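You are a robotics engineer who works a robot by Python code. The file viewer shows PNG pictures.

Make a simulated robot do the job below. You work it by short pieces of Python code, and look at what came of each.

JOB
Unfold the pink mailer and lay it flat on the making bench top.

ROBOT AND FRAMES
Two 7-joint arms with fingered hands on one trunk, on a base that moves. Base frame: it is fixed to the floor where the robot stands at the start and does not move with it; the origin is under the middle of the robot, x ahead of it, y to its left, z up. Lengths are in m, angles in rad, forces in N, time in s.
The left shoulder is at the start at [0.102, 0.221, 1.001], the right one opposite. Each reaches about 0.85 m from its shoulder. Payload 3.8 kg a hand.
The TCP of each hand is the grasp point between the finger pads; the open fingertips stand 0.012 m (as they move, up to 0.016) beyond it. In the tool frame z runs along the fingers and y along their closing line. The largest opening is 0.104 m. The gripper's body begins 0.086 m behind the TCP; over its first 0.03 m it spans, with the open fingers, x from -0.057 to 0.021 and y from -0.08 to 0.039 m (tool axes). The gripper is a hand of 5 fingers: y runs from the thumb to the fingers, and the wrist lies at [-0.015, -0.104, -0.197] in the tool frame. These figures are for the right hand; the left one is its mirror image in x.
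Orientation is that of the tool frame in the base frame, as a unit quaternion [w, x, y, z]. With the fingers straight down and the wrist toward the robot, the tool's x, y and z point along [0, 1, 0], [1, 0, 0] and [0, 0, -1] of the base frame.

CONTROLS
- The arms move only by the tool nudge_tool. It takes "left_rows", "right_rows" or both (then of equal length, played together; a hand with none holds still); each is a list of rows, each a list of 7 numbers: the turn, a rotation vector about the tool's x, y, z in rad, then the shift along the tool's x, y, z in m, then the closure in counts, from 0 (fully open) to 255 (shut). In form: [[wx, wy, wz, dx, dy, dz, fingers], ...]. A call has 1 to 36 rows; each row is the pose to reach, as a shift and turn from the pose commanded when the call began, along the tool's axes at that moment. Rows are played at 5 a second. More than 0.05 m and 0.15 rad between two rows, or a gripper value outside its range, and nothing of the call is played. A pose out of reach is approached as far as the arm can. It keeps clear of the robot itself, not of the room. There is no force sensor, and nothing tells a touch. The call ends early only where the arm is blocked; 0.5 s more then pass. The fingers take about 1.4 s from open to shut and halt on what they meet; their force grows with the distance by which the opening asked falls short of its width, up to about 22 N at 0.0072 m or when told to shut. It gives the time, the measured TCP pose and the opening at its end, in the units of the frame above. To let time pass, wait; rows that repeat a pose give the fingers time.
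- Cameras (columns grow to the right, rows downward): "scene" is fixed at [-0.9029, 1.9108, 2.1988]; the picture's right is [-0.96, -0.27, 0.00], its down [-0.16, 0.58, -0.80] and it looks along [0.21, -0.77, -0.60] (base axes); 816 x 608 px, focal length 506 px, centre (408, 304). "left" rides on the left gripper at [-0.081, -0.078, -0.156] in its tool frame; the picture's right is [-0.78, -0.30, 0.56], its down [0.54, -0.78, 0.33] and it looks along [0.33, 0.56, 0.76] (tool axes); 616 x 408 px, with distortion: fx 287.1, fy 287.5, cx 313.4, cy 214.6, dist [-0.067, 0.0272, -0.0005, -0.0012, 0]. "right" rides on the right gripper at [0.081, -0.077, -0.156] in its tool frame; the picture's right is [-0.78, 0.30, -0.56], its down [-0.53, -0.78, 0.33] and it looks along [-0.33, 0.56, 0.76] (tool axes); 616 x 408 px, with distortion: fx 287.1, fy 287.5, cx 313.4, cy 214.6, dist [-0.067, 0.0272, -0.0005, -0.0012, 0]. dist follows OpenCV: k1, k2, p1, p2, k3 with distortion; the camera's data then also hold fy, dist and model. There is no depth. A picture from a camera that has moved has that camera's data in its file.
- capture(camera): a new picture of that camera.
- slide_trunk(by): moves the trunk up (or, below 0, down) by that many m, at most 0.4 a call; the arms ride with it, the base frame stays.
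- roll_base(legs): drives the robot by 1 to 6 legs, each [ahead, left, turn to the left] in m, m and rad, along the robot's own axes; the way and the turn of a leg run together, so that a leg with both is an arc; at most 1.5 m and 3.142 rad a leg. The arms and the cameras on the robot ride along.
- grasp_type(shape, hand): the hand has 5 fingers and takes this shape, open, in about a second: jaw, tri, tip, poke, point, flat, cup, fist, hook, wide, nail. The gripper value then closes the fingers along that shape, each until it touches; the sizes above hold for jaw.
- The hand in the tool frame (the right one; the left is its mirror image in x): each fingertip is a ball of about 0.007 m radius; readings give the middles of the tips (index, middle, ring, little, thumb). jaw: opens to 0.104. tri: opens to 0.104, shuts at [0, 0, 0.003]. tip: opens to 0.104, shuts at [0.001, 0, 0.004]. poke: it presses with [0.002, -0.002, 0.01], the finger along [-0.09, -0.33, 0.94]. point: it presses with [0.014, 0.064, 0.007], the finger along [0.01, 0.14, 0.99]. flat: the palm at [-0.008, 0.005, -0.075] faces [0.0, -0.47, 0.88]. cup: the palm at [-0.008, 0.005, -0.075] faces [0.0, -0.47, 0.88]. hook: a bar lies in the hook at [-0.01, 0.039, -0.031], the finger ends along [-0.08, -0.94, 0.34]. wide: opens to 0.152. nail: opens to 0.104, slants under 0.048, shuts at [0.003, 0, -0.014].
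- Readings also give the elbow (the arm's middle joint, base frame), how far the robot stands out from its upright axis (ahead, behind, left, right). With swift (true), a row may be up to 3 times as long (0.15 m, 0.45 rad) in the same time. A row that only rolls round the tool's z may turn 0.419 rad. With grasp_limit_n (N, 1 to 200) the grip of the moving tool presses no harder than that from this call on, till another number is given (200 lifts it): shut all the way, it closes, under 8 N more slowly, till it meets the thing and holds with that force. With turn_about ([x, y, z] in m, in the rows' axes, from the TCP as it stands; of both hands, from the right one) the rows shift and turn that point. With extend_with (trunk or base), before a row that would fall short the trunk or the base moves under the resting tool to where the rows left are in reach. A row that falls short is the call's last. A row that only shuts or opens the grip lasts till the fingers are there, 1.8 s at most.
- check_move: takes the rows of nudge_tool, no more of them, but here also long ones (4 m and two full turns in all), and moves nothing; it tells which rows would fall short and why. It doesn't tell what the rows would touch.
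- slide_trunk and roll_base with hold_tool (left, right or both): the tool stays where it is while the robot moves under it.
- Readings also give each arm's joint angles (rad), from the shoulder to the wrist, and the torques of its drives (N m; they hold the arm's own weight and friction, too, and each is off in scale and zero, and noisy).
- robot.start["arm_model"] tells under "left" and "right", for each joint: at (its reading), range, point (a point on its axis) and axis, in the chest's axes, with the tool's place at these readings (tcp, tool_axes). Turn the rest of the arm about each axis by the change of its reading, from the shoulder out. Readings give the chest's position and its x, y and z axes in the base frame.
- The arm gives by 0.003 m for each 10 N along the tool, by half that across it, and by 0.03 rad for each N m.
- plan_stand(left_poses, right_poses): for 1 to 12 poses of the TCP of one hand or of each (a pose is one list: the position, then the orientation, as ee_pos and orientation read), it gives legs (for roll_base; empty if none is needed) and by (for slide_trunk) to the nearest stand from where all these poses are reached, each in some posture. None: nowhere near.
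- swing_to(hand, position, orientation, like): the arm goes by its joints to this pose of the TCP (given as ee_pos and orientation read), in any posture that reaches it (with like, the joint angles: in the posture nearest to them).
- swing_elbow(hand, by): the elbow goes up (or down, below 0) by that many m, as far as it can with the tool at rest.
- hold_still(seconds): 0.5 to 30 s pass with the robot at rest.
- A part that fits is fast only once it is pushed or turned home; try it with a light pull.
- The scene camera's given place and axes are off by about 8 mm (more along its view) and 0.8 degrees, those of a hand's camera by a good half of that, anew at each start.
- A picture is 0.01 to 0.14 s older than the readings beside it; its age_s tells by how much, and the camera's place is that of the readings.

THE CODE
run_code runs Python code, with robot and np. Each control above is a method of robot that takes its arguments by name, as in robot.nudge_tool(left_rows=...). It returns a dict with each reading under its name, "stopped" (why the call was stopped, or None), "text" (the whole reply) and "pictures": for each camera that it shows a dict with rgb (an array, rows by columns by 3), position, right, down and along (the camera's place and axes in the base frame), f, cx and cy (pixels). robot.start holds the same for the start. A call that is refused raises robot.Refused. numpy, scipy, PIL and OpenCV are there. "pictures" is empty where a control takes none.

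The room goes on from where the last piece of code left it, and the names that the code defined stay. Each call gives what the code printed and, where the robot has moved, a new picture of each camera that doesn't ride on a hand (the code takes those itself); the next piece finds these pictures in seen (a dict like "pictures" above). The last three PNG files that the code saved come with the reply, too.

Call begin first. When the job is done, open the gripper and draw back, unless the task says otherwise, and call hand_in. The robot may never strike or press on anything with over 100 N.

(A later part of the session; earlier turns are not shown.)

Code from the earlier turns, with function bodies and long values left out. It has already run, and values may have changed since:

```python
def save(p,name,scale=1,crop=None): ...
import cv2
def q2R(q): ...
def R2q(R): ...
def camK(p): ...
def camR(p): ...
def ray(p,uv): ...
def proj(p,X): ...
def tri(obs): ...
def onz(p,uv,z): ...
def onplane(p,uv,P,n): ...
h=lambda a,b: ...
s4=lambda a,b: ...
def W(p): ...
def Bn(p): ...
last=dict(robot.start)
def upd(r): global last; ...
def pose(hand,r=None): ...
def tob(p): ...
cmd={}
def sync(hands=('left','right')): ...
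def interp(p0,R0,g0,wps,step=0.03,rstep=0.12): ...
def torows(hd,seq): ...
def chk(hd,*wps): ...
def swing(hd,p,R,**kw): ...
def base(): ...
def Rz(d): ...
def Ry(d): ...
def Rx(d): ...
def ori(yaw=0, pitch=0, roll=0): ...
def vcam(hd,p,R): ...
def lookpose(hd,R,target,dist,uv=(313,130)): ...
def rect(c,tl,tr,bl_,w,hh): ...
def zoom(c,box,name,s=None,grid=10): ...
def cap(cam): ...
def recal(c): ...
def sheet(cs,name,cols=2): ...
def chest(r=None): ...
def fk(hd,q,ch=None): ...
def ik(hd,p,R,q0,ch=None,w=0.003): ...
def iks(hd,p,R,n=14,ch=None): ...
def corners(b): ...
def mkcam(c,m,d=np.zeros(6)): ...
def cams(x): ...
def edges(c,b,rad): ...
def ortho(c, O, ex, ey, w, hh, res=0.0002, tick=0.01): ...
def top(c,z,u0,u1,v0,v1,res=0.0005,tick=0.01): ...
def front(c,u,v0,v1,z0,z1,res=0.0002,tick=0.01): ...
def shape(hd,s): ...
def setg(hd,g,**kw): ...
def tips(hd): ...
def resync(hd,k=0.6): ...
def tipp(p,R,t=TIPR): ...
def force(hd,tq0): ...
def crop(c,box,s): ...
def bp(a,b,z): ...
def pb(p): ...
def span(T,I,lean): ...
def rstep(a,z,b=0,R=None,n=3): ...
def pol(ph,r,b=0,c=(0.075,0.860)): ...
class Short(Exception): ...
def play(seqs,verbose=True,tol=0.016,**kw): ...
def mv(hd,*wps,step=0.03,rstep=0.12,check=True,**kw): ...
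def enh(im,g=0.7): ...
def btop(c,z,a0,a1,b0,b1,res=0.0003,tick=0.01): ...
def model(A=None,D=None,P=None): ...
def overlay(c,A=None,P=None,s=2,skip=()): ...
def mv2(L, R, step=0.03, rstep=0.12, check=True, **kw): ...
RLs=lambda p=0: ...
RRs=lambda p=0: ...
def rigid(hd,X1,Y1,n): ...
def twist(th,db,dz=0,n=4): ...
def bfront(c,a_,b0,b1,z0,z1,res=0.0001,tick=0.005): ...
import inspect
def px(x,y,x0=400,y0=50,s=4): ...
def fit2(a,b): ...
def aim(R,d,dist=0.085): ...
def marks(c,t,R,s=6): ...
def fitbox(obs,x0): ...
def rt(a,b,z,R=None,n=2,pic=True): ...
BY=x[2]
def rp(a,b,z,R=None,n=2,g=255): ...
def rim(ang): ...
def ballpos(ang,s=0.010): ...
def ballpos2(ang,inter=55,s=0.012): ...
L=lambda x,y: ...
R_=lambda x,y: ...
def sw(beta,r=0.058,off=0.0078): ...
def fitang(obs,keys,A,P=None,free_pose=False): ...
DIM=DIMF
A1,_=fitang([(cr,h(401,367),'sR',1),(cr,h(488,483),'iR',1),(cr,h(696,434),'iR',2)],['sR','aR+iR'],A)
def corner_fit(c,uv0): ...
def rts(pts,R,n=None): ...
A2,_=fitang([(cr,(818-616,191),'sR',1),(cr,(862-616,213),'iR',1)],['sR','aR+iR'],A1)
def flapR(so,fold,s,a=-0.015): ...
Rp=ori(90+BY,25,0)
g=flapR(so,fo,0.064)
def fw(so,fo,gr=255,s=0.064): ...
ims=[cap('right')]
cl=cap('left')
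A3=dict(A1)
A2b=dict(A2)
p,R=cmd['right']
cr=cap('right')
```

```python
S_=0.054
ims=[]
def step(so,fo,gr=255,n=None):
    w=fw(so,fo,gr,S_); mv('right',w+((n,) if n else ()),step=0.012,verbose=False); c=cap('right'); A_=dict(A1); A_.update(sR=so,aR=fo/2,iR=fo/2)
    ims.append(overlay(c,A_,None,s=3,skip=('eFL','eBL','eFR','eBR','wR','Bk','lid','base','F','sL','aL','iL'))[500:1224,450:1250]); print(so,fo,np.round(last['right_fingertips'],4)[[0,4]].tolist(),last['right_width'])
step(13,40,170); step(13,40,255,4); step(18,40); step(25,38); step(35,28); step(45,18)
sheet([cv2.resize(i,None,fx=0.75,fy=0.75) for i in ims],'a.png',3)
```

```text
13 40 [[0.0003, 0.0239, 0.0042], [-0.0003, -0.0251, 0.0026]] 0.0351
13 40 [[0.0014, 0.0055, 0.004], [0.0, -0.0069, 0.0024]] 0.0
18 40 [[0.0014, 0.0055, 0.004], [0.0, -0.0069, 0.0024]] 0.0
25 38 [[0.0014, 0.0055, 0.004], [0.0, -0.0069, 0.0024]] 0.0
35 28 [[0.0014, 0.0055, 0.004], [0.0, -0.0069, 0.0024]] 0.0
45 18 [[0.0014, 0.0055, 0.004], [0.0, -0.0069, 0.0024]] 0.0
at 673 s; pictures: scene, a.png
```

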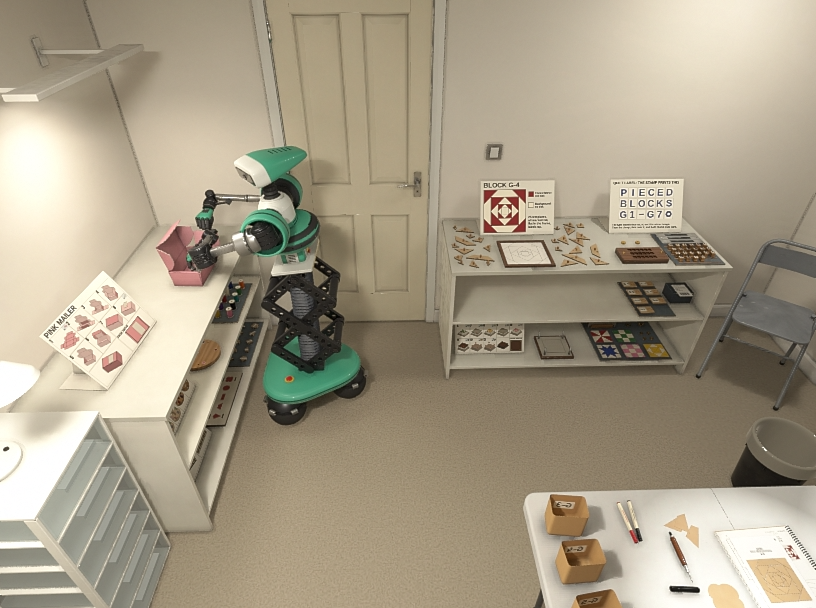

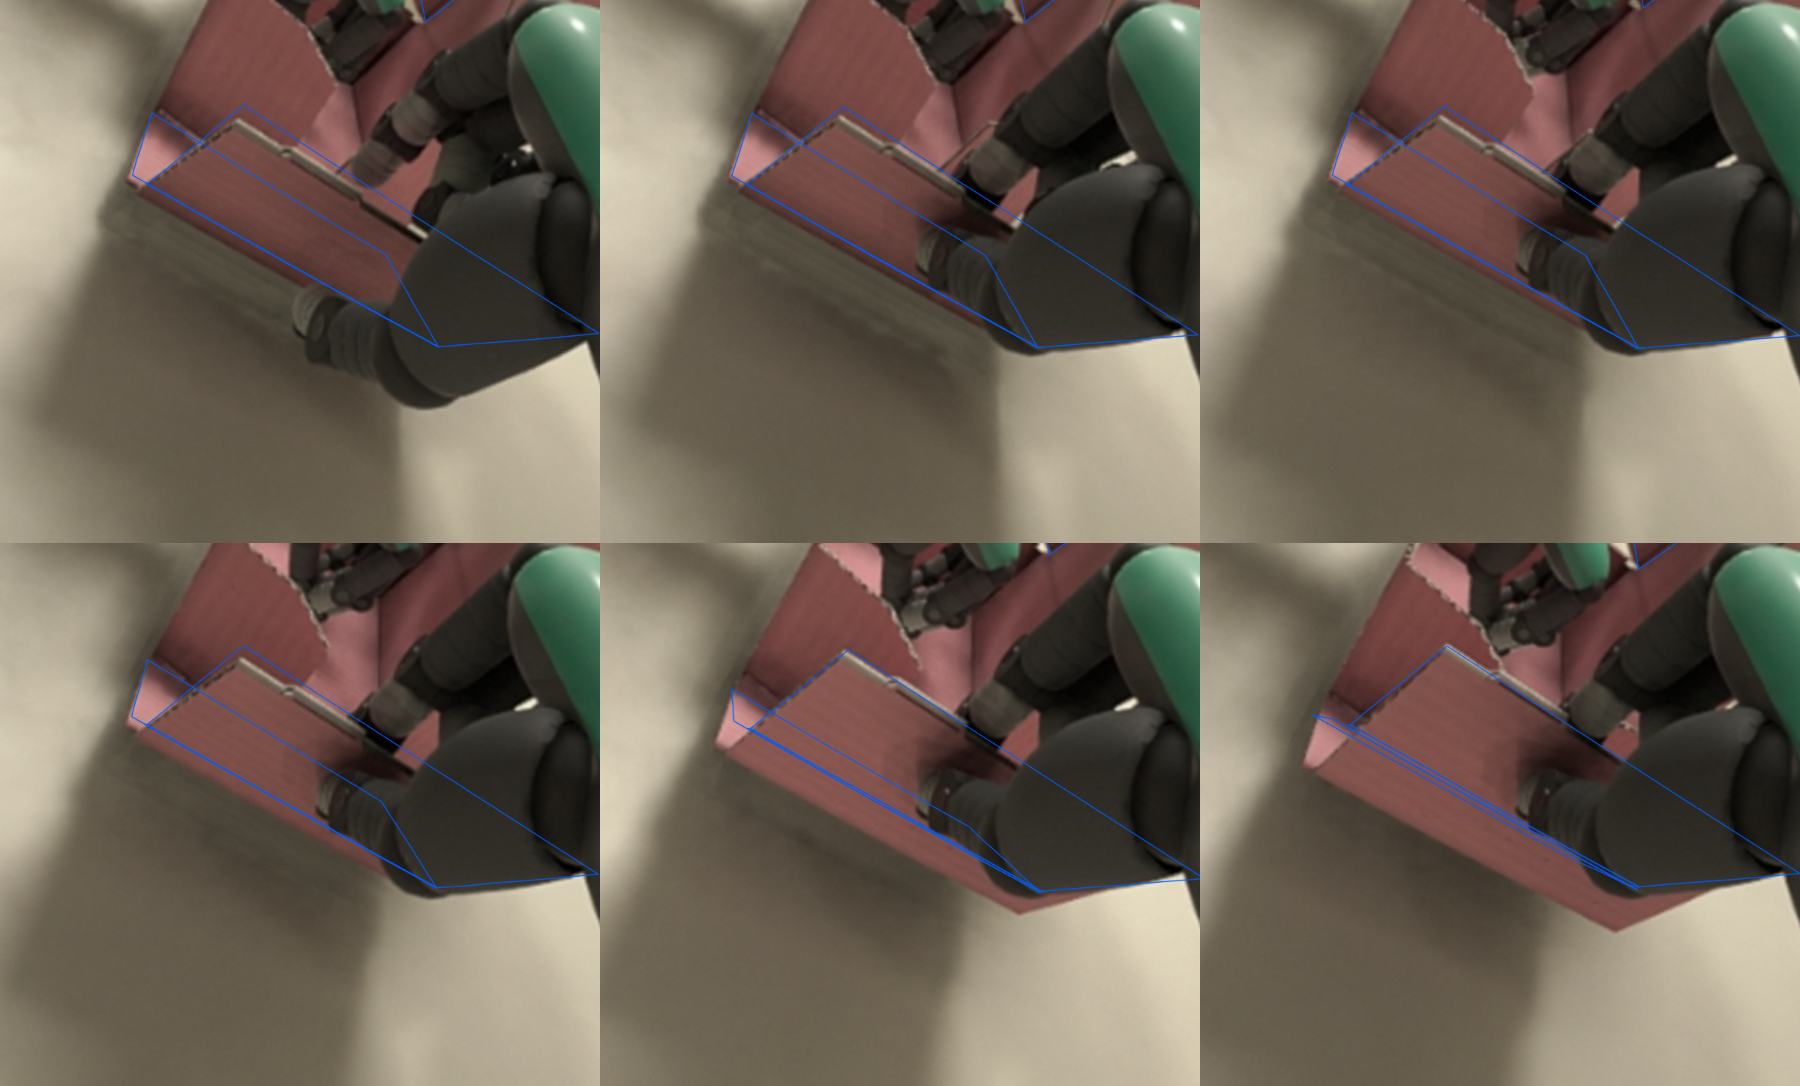

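```python
cr=cap('right'); cl=cap('left')
T=lambda x,y:((x/0.75+450+0.5)/3-0.5,(y/0.75+500+0.5)/3-0.5)
A4,_=fitang([(cr,T(1307-1200,766-543),'sR',1),(cr,T(1616-1200,932-543),'sR',2),(cr,T(1446-1200,647-543),'iR',1)],['sR','aR+iR'],dict(A1,sR=40,aR=15,iR=15))
O,Rf=model(A4)[1]['iR']; tp=tips('right')[[0,4]].mean(0); print(Rf.T@(tp-O), Rf.T@(pose('right')[0]-O))
save(overlay(cr,A4,None,skip=('eFL','eBL')),'a.png'); save(overlay(cl,A4,None,skip=('eFL','eBL')),'b.png')
```

```text
{'sR': np.float64(32.9), 'aR+iR': np.float64(22.9)} [] [-2.1 -1.   0.1 -1.7 -3.6 -1.6]
[ 0.0591 -0.0165 -0.0017] [ 0.0623 -0.0158 -0.0019]
at 673 s; pictures: a.png, b.png
```

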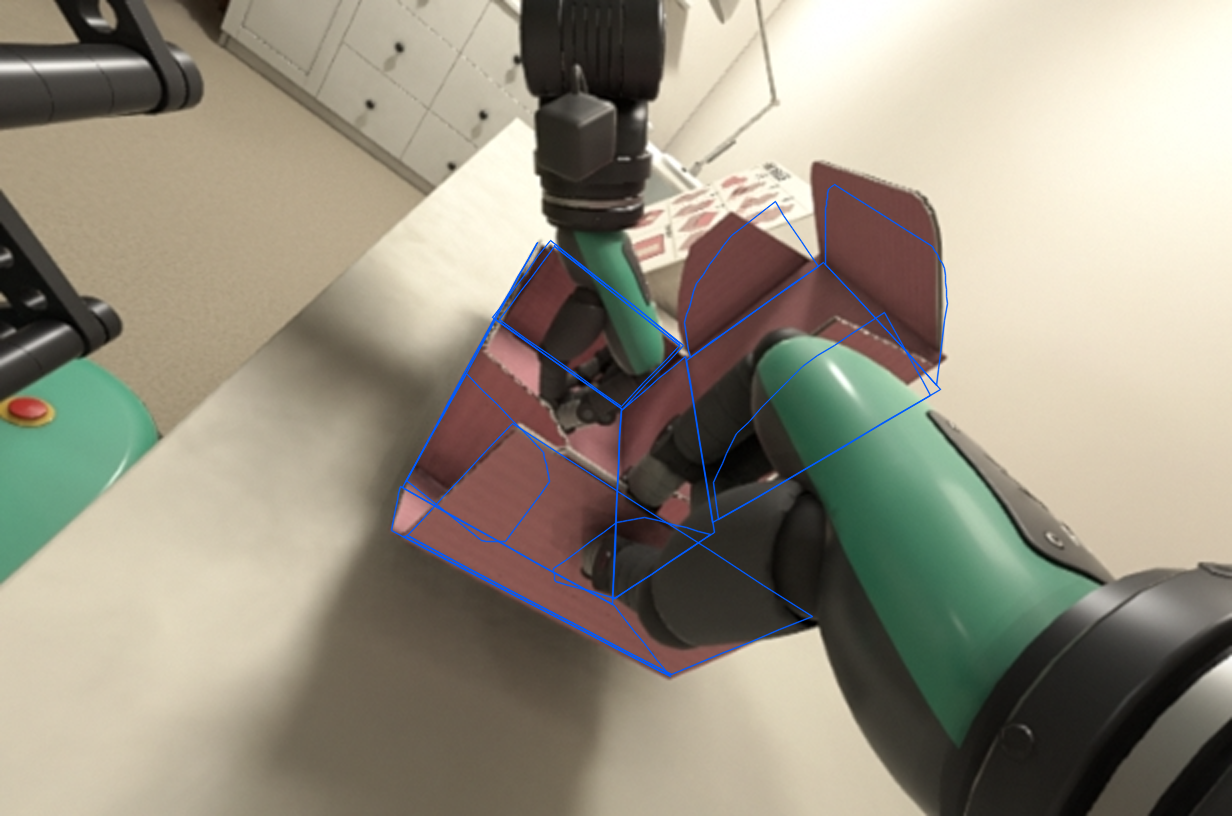

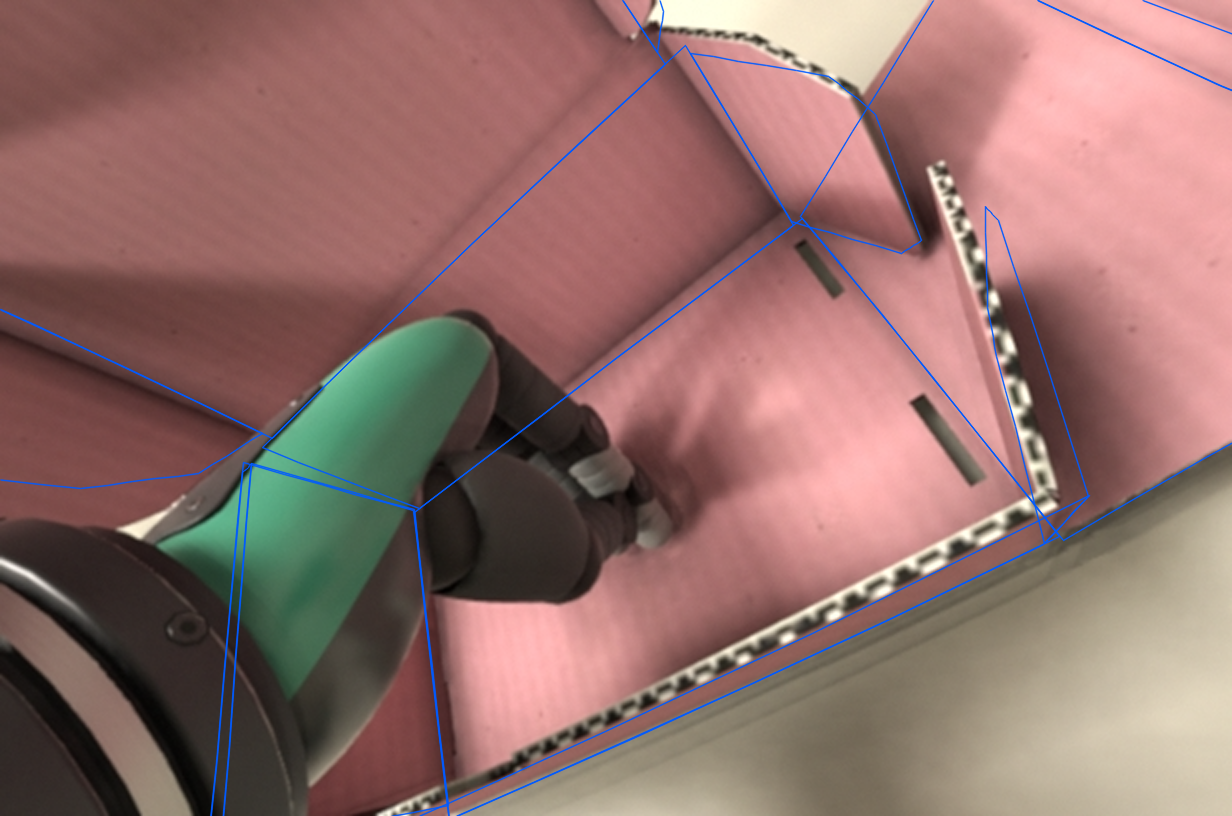

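```python
S_=0.056
mv('right',fw(30,33,255,S_),fw(18,40,255,S_),fw(10,42,255,S_),step=0.012,verbose=False)
p,R=cmd['right']; mv('right',(p,R,150,4),(p-0.06*R[:,2],R,150),verbose=False)
mv('right',([0.66,-0.33,0.95],ori(70,5,0),150))
cr=cap('right'); cl=cap('left')
A5=dict(A1,sR=10,aR=21,iR=21)
save(overlay(cr,A5,None,skip=('eFL','eBL')),'a.png'); save(overlay(cl,A5,None,skip=('eFL','eBL')),'b.png')
```

```text
right at [ 0.6592 -0.3307  0.9479] err [-0.0008 -0.0007 -0.0021] 0.002 w 0.0438
at 679 s; pictures: scene, a.png, b.png
```

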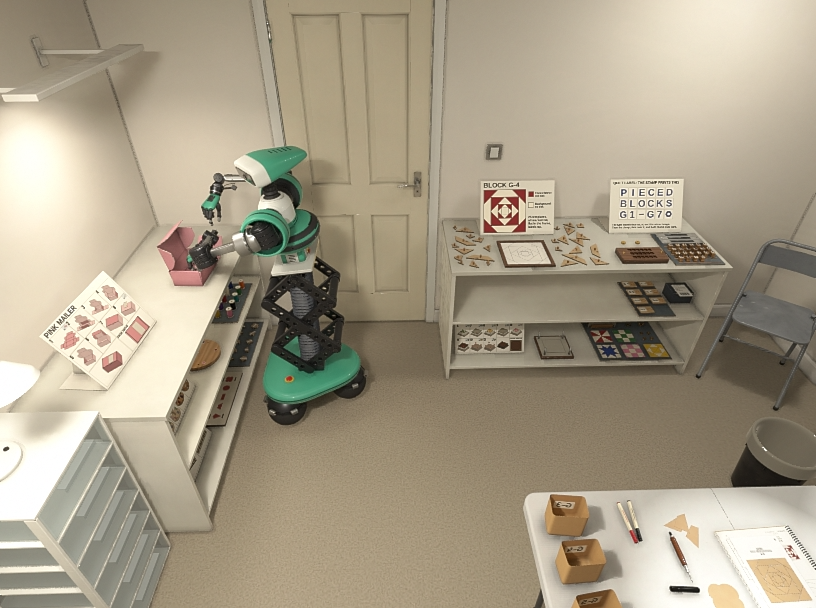

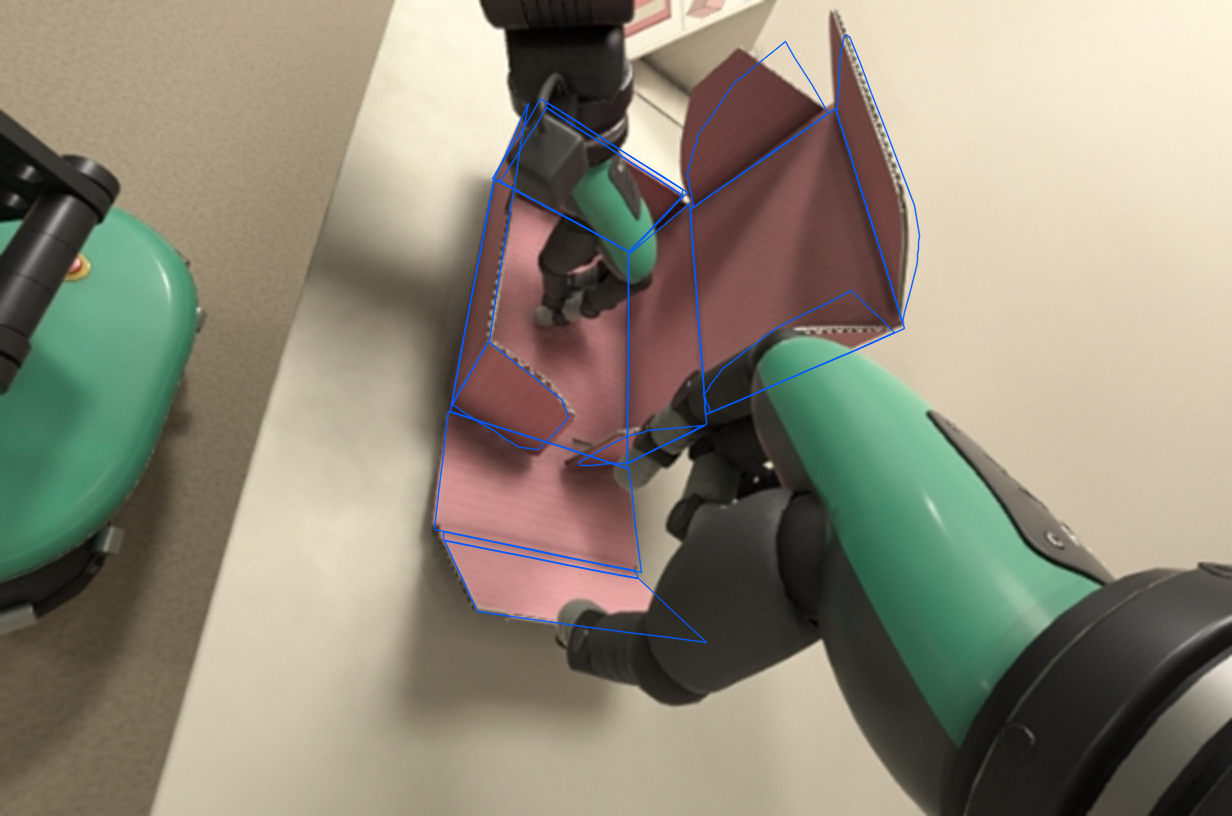

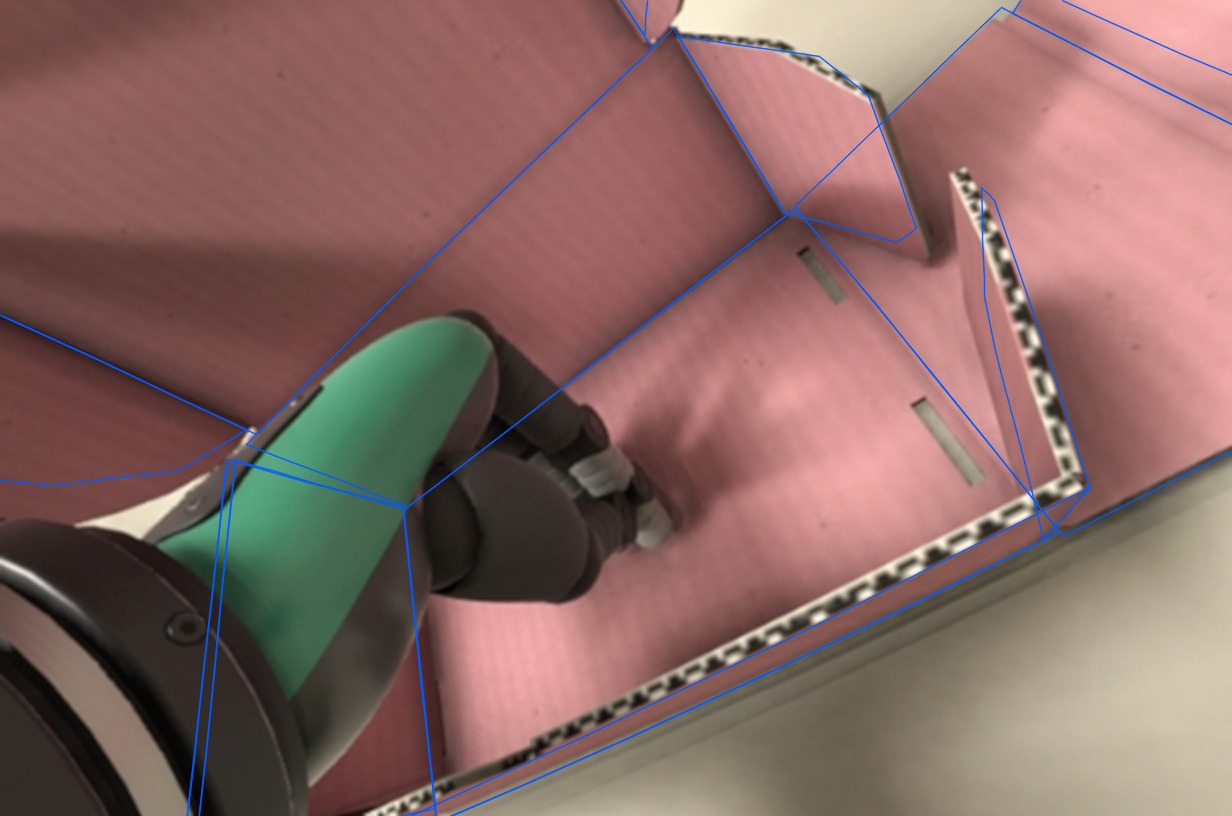

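```python
src=inspect.getsource(model)
src=src.replace("wing=[(0,0.004),(hw*.45,0.018),(hw*.78,0.045),(hw,0.088),(hw,0.128),(0,0.128)]","wing=D['wing']").replace("ear=[(0,0.002),(le-.01,0.004),(le,0.014),(le,0.060),(le-.01,0.070),(0,0.076)]","ear=D['ear']")
exec(src)
DIM['wing']=[(0,0.004),(0.03,0.015),(0.06,0.05),(0.06,0.10),(0,0.128)]; DIM['ear']=[(0,0.002),(0.064,0.004),(0.064,0.058),(0.04,0.070),(0,0.076)]
M,fr=model(A5)
# outline of the left wing and the tuck, picked in the right picture, dropped on their planes
def onfr(c,uv,F):
    o,v=ray(c,uv); O,Rf=F; n=Rf[:,2]; t=((O-o)@n)/(v@n); return (Rf.T@(o+t*v-O))[:2].round(4)
for ang in (75,85):
    F=model(dict(A5,wL=ang))[1]['wL']; print(ang,[onfr(cr,h(*p),F).tolist() for p in [(826,108),(740,50),(692,95),(682,150),(690,200)]])
for ang in (60,66,72):
    F=model(dict(A5,tuck=ang))[1]['tuck']; print(ang,[onfr(cr,h(*p),F).tolist() for p in [(835,12),(870,105),(900,195)]])
F=fr['eBR']; print([onfr(cl,h(*p),F).tolist() for p in [(676,35),(785,46),(878,95),(933,262),(790,215)]])
```

```text
75 [[0.0033, -0.1283], [0.0725, -0.101], [0.0699, -0.0569], [0.0426, -0.0259], [0.0057, -0.0053]]
85 [[0.0036, -0.1283], [0.0762, -0.1035], [0.0736, -0.0606], [0.0453, -0.0287], [0.0061, -0.0058]]
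60 [[0.0561, 0.119], [0.0558, 0.0136], [0.0519, -0.058]]
66 [[0.0749, 0.0824], [0.0745, -0.0135], [0.0698, -0.0777]]
72 [[0.1143, 0.008], [0.1138, -0.069], [0.108, -0.1185]]
[[-0.0006, 0.0762], [0.0407, 0.0724], [0.0629, 0.06], [0.0619, -0.0008], [0.0028, 0.0008]]
at 679 s; pictures: none, as the robot has not moved
```

```python
DIM['wing']=[(0,0.004),(0.042,0.026),(0.07,0.057),(0.072,0.101),(0,0.128)]; DIM['ear']=[(0,0.001),(0.062,0.001),(0.063,0.060),(0.041,0.0724),(0,0.076)]; DIM['lt']=0.068
A5['tuck']=64
M,fr=model(A5); CK=pb(fr['tuck'][0]); print(CK)
def tk(th,b=-0.080,g=255,s=0.038):
    t=np.radians(th); return (bp(CK[0]+s*np.cos(t),b,CK[2]+s*np.sin(t)),ori(90+BY,90,0)@Rz(180-th),g)
mv('right',([0.70,-0.30,1.0],ori(88,50,0)@Rz(15),170),tk(143,-0.16,170))
print(last['right_joint angles'],Bn(last['right_elbow']))
print(chk('right',tk(143,-0.08,170),tk(120),tk(100),tk(80),tk(58)))
cr=cap('right'); save(overlay(cr,A5,None,skip=('eFL','eBL')),'a.png')
```

```text
[ 0.1023 -0.      0.9919]
right at [ 0.7891 -0.2591  1.0127] err [ 0.0001  0.0004 -0.002 ] 0.006 w 0.0323
[0.707, 0.475, 0.009, 0.84, 2.468, -1.471, -0.949] [ 0.4249 -0.3432  0.9717]
every row is in reach
right fingertips at the last pose, as now bent (base frame): [[0.877, 0.091, 1.011], [0.863, 0.034, 1.018], [0.855, 0.022, 1.006], [0.85, 0.015, 0.997], [0.837, 0.079, 1.037]]
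{'stopped': None, 'text': 'every row is in reach\nright fingertips at the last pose, as now bent (base frame): [[0.877, 0.091, 1.011], [0.863, 0.034, 1.018], [0.855, 0.022, 1.006], [0.85, 0.015, 0.997], [0.837, 0.079, 1.037]]', 'every row is in reach': '', 'right fingertips at the last pose, as now bent (base frame)': [[0.877, 0.091, 1.011], [0.863, 0.034, 1.018], [0.855, 0.022, 1.006], [0.85, 0.015, 0.997], [0.837, 0.079, 1.037]], 'pictures': {}}
at 683 s; pictures: scene, a.png
```

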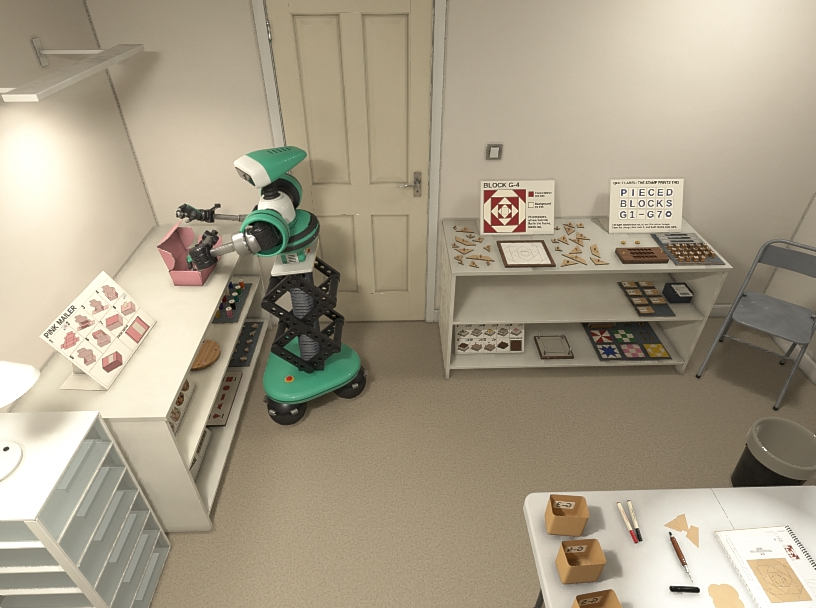

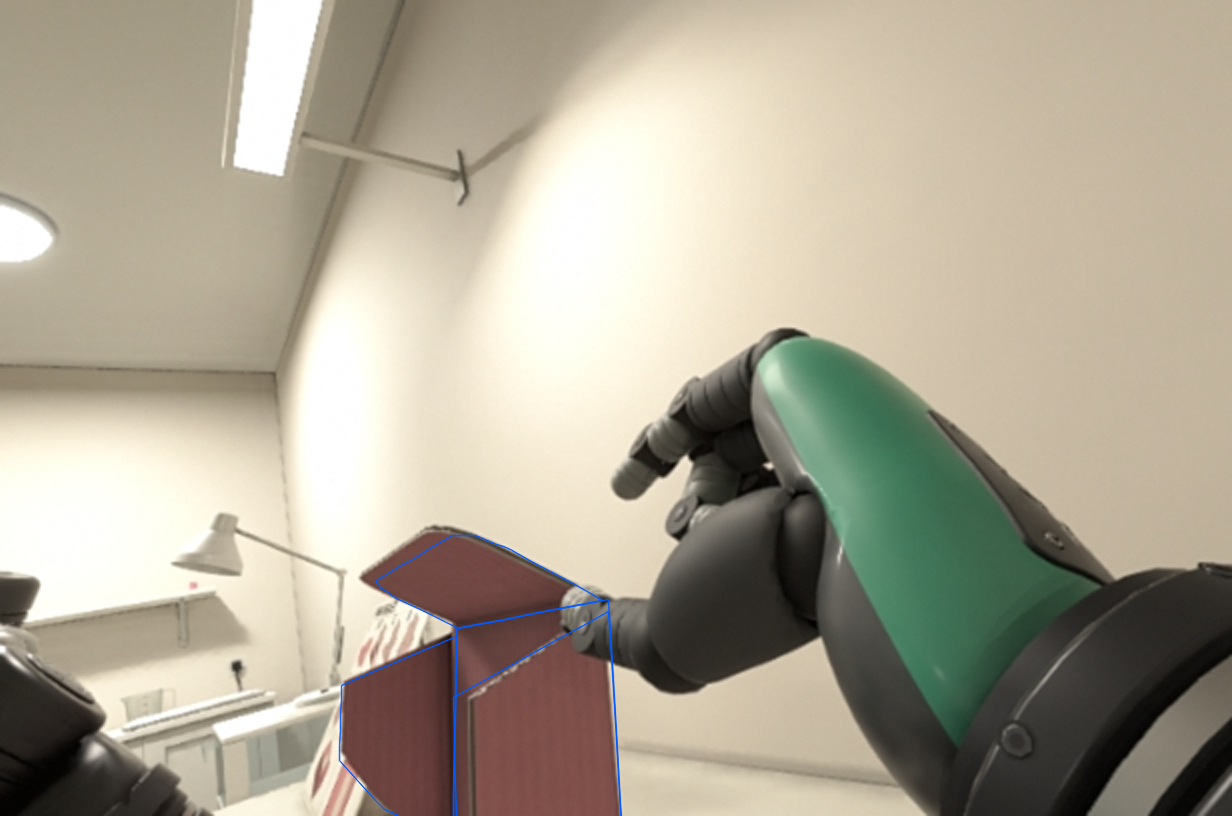

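```python
DIM['lt']=0.075
ims=[]
def shot(A_,hd='right'): ims.append(cv2.resize(overlay(cap(hd),A_,None,skip=('eFL','eBL')),None,fx=0.5,fy=0.5,interpolation=cv2.INTER_AREA))
mv('right',tk(143,-0.078,170),tk(143,-0.078,255)+(5,),step=0.02,grasp_limit_n=9); shot(A5)
for ths in [(130,117,104),(92,80),(68,57)]:
    mv('right',*[tk(t,-0.078) for t in ths],verbose=False); shot(dict(A5,tuck=ths[-1]-79))
sheet(ims,'a.png',2)
```

```text
right at [ 0.7928 -0.177   1.014 ] err [ 0.0001  0.0006 -0.0007] 0.004 w 0.0
at 691 s; pictures: scene, a.png
```

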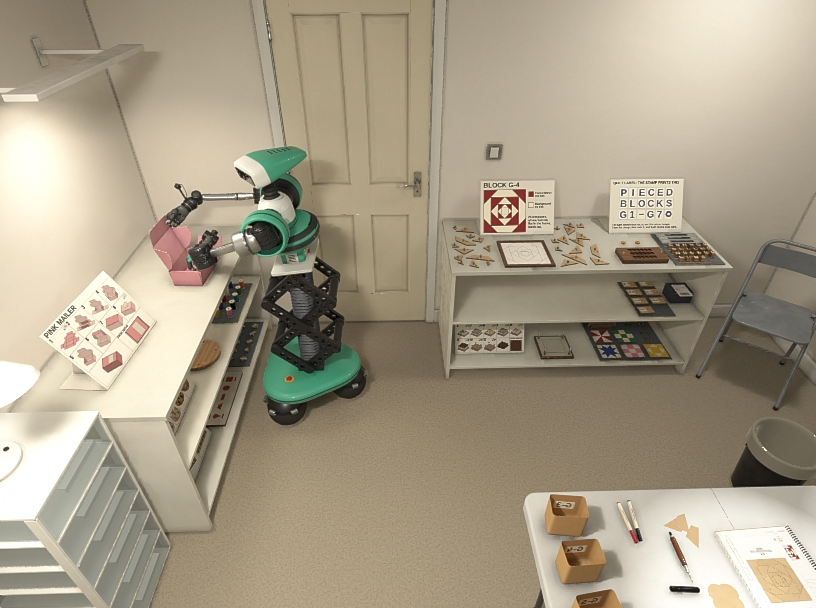

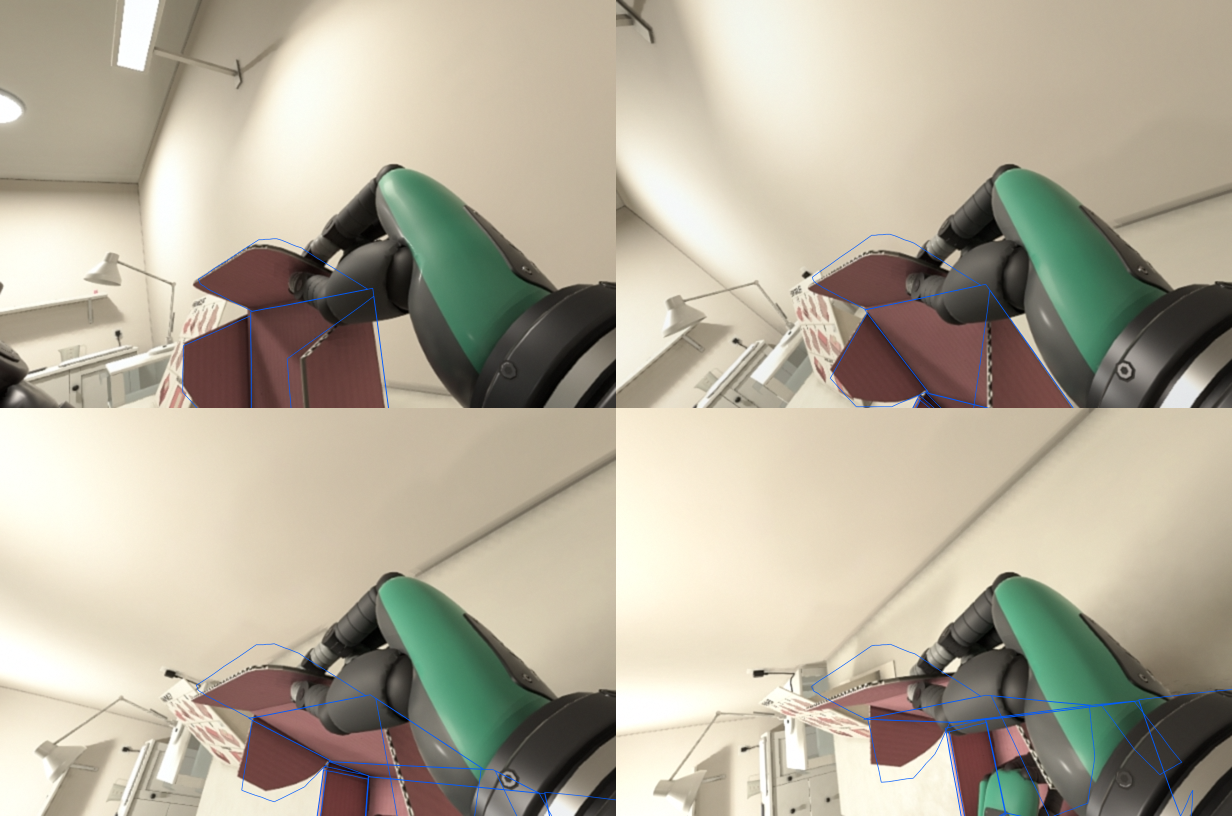

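```python
cr=cap('right'); cs=cap('scene')
A6=dict(A5,lid=-12,tuck=10)
save(overlay(cr,A6,None,s=4,skip=('eFL','eBL'))[800:1632,600:2000],'a.png'); save(overlay(cs,A6,None,s=8,skip=('eFL','eBL'))[1500:2400,1050:1900],'b.png')
```

```text
at 691 s; pictures: a.png, b.png
```

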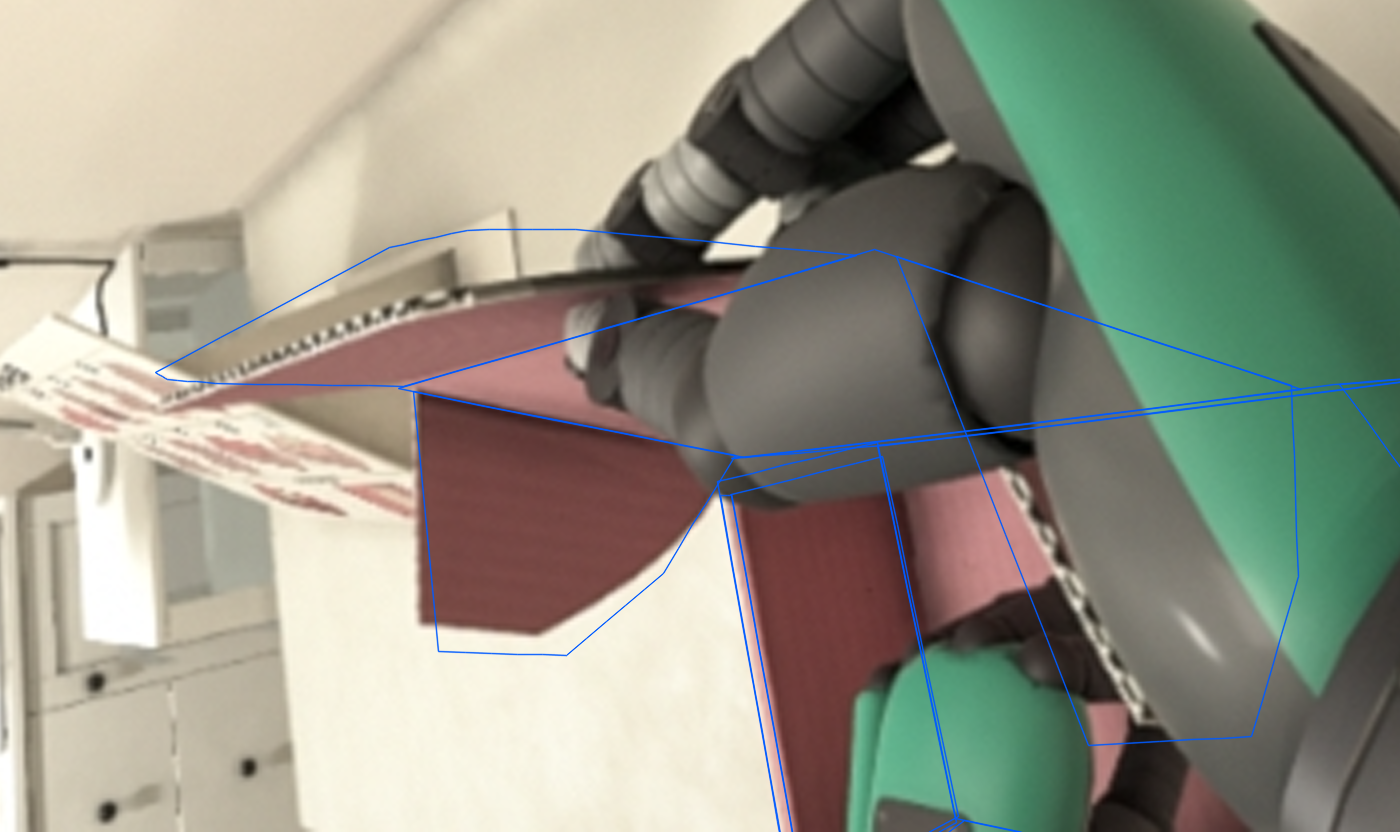

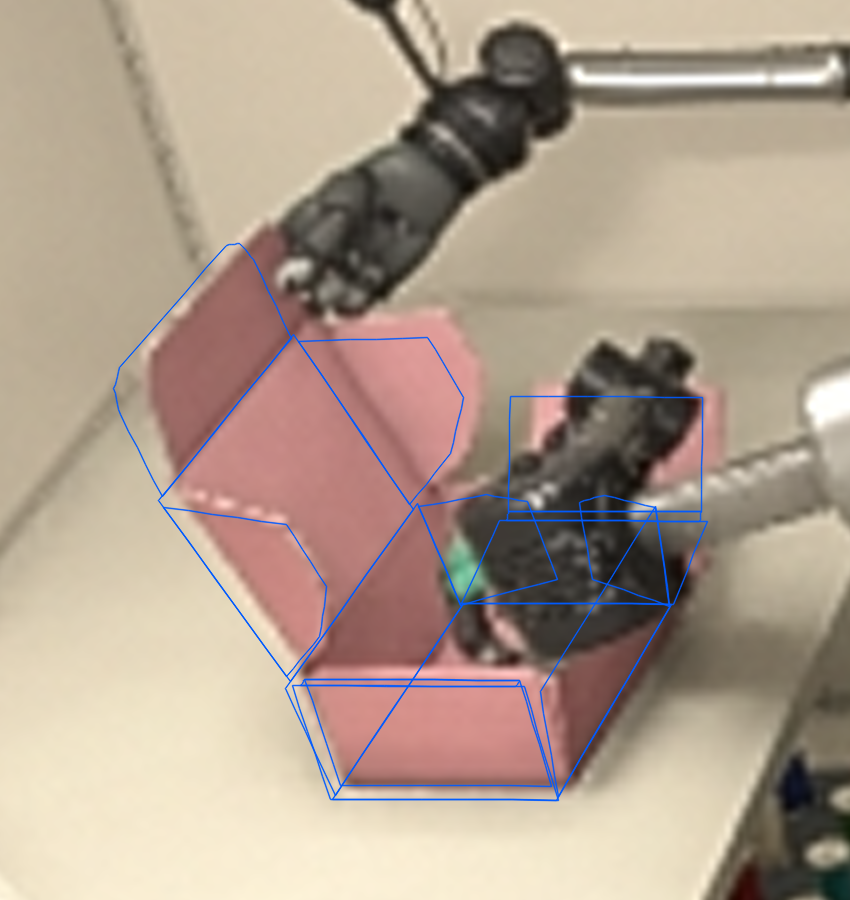

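```python
HL=np.array([0.0769,0.8614])
def tk2(r,dirn,th,g=255): 
    t=np.radians(dirn); return (bp(HL[0]+r*np.cos(t),-0.078,HL[1]+r*np.sin(t)),ori(90+BY,90,0)@Rz(180-th),g)
ims=[]
def shot2(): 
    ims.append(crop(cap('right'),(150,200,450,400),2))
for r,d in [(0.172,76),(0.175,77),(0.172,77),(0.169,77)]:
    mv('right',tk2(r,d,55)+(2,),verbose=False); shot2()
sheet(ims,'a.png',2)
```

```text
at 693 s; pictures: scene, a.png
```

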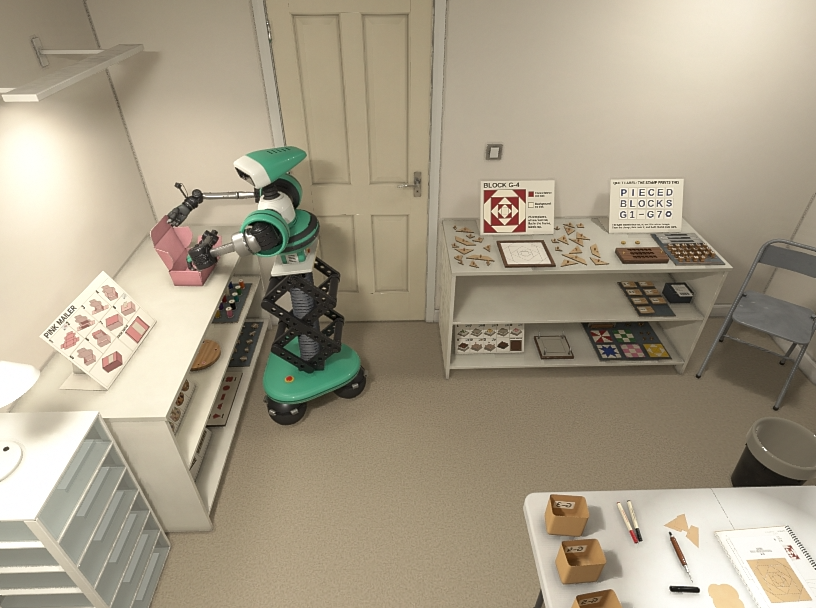

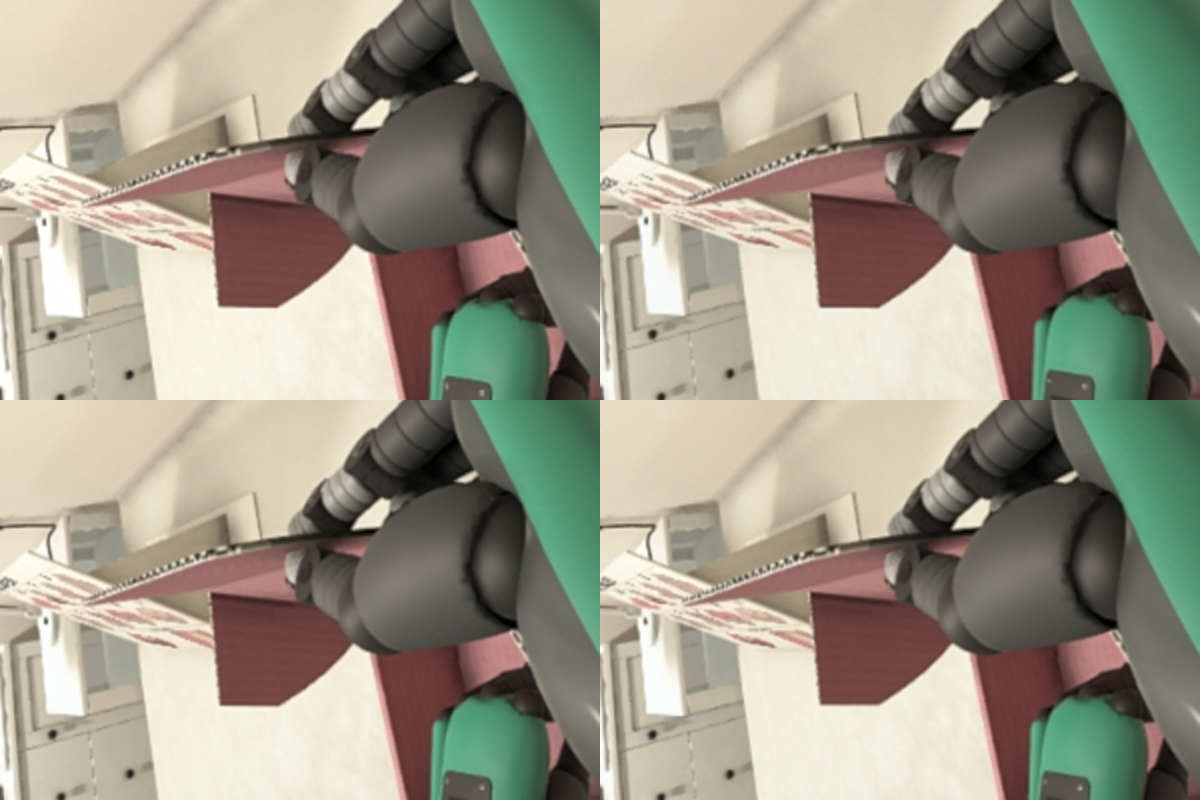

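```python
print(np.round(last['right_fingertips'],4)[[0,4]],last['right_joint angles'])
ims=[]; shot2()
mv('right',tk2(0.170,77,55)+(4,),verbose=False,grasp_limit_n=200); shot2(); print(np.round(last['right_fingertips'],4)[[0,4]])
mv('right',tk2(0.173,77,55)+(2,),verbose=False); shot2()
mv('right',tk2(0.170,77,55)+(2,),verbose=False); shot2()
sheet(ims,'a.png',2)
chk('right',tk2(0.170,80,40),tk2(0.170,82,25));
```

```text
[[ 0.0016  0.0029  0.0044]
 [-0.002  -0.0089  0.0026]] [0.937, 0.929, -0.742, 1.391, 2.101, -0.829, 1.0]
[[ 0.0018  0.0045  0.0041]
 [-0.0022 -0.0062  0.0023]]
every row is in reach
right fingertips at the last pose, as now bent (base frame): [[0.84, 0.083, 1.025], [0.843, 0.019, 1.027], [0.83, 0.008, 1.022], [0.82, 0.0, 1.019], [0.832, 0.079, 1.033]]
at 696 s; pictures: scene, a.png
```

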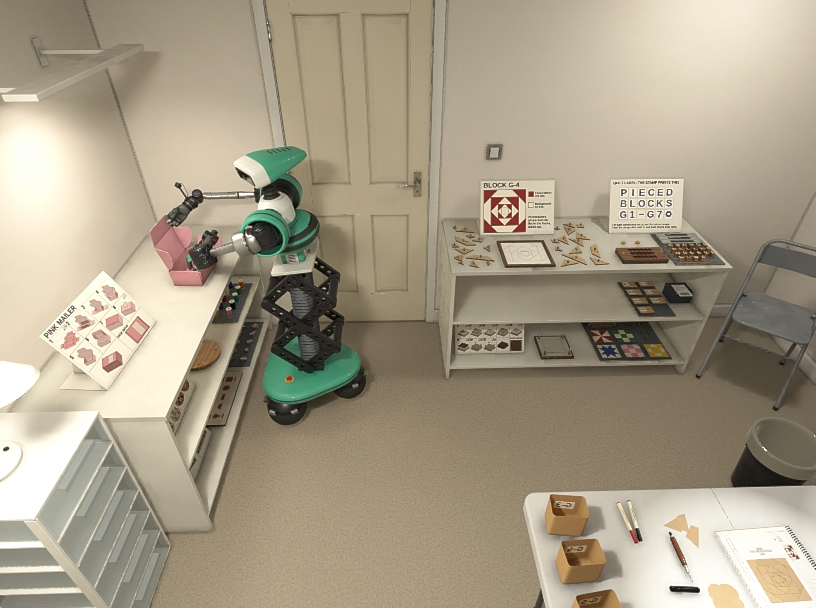

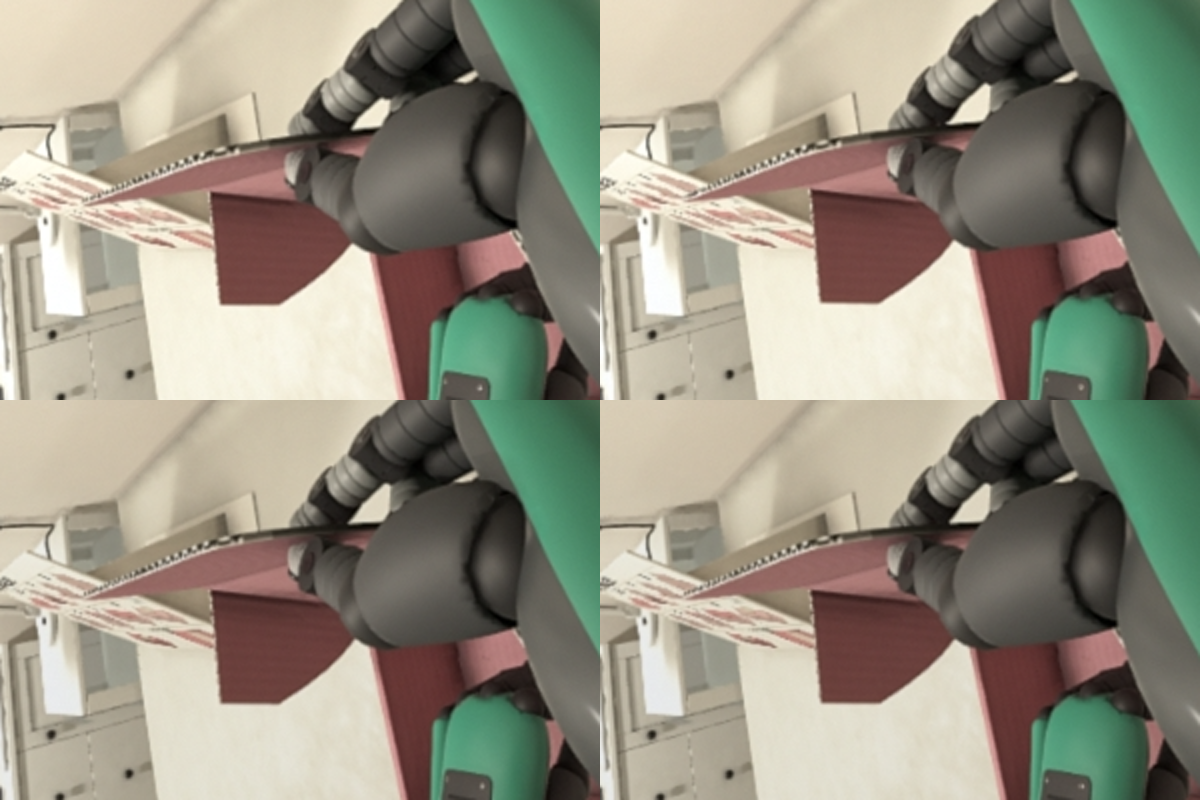

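```python
p,R=tk2(0.170,78,90)[:2]
mv('right',(p,R,255),(p,R,150,4),(p-0.07*R[:,2],R,150),verbose=False)
shape('right','jaw'); setg('right',140)
cr=cap('right'); A6=dict(A5,lid=-8,tuck=35)
save(overlay(cr,A6,None,s=2,skip=('eFL','eBL')),'a.png')
```

```text
at 703 s; pictures: scene, a.png
```

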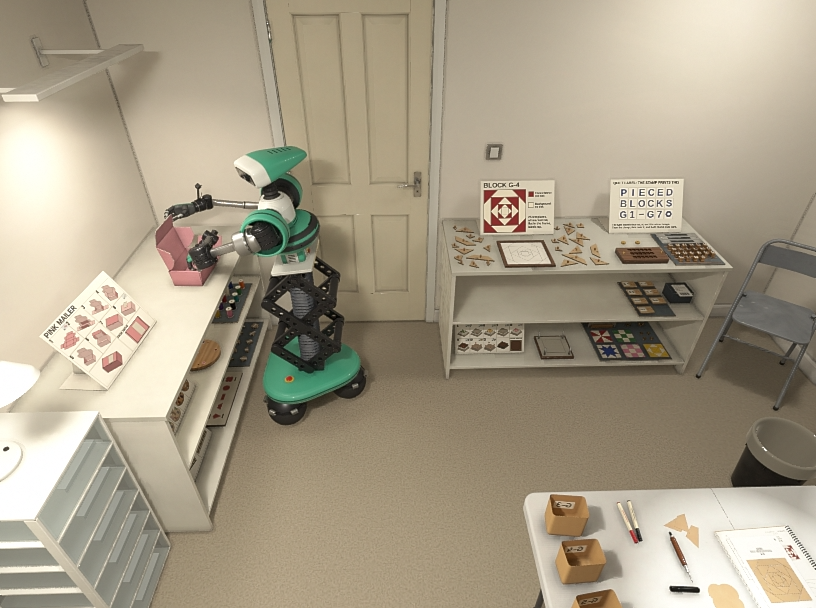

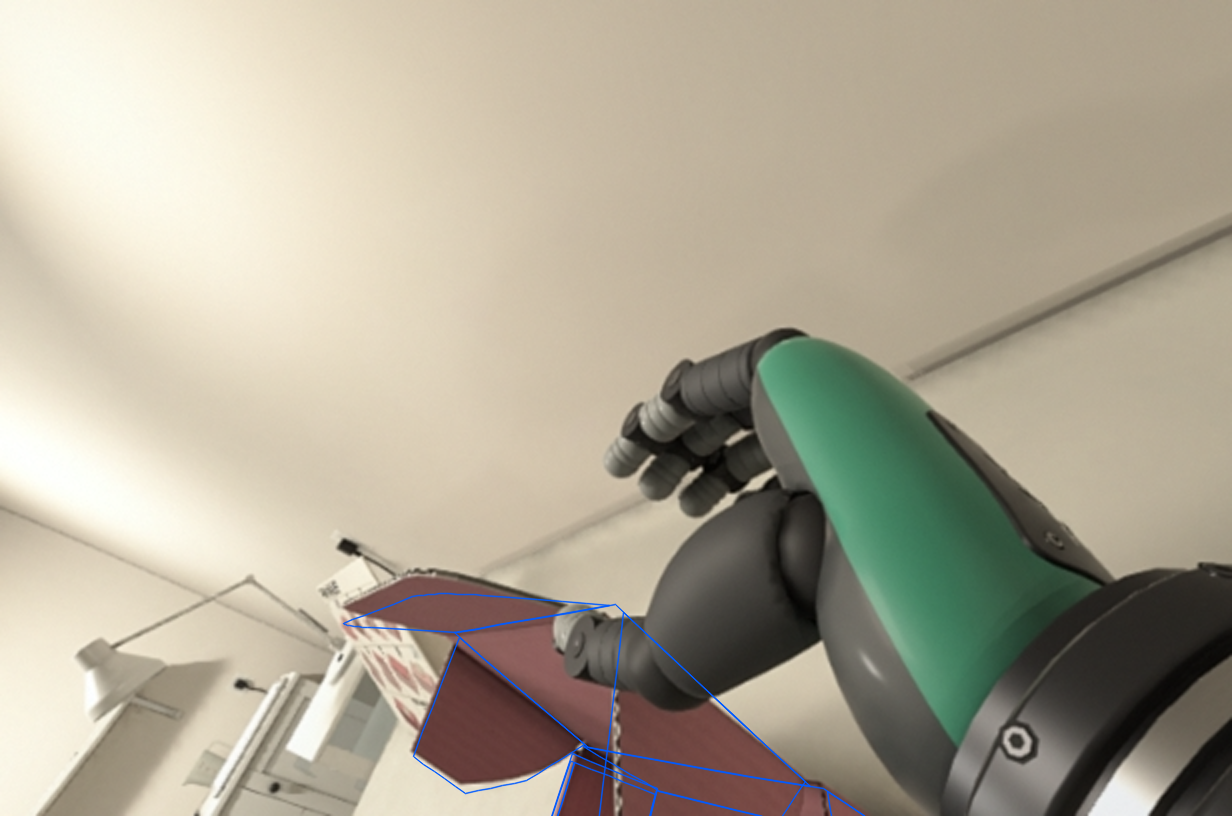

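```python
def tk3(lid,th,b=-0.076,g=255,s=0.047):
    c=HL+0.133*np.array([np.cos(np.radians(lid)),np.sin(np.radians(lid))]); t=np.radians(th)
    return (bp(c[0]+s*np.cos(t),b,c[1]+s*np.sin(t)),ori(90+BY,90,0)@Rz(180-th),g)
ims=[]
mv('right',tk3(76,99,-0.14,150),tk3(76,99,-0.076,150),tk3(76,99)+(5,),step=0.02,grasp_limit_n=10,verbose=False); shot(dict(A5,lid=-8,tuck=23))
mv('right',tk3(78,88),tk3(79,78),verbose=False); shot(dict(A5,lid=-5,tuck=-1))
mv('right',tk3(80,69),tk3(81,60),verbose=False); shot(dict(A5,lid=-3,tuck=-21))
sheet([cv2.resize(i[180:408,130:480],None,fx=2.5,fy=2.5,interpolation=cv2.INTER_CUBIC) for i in ims],'a.png',2)
```

```text
at 710 s; pictures: scene, a.png
```

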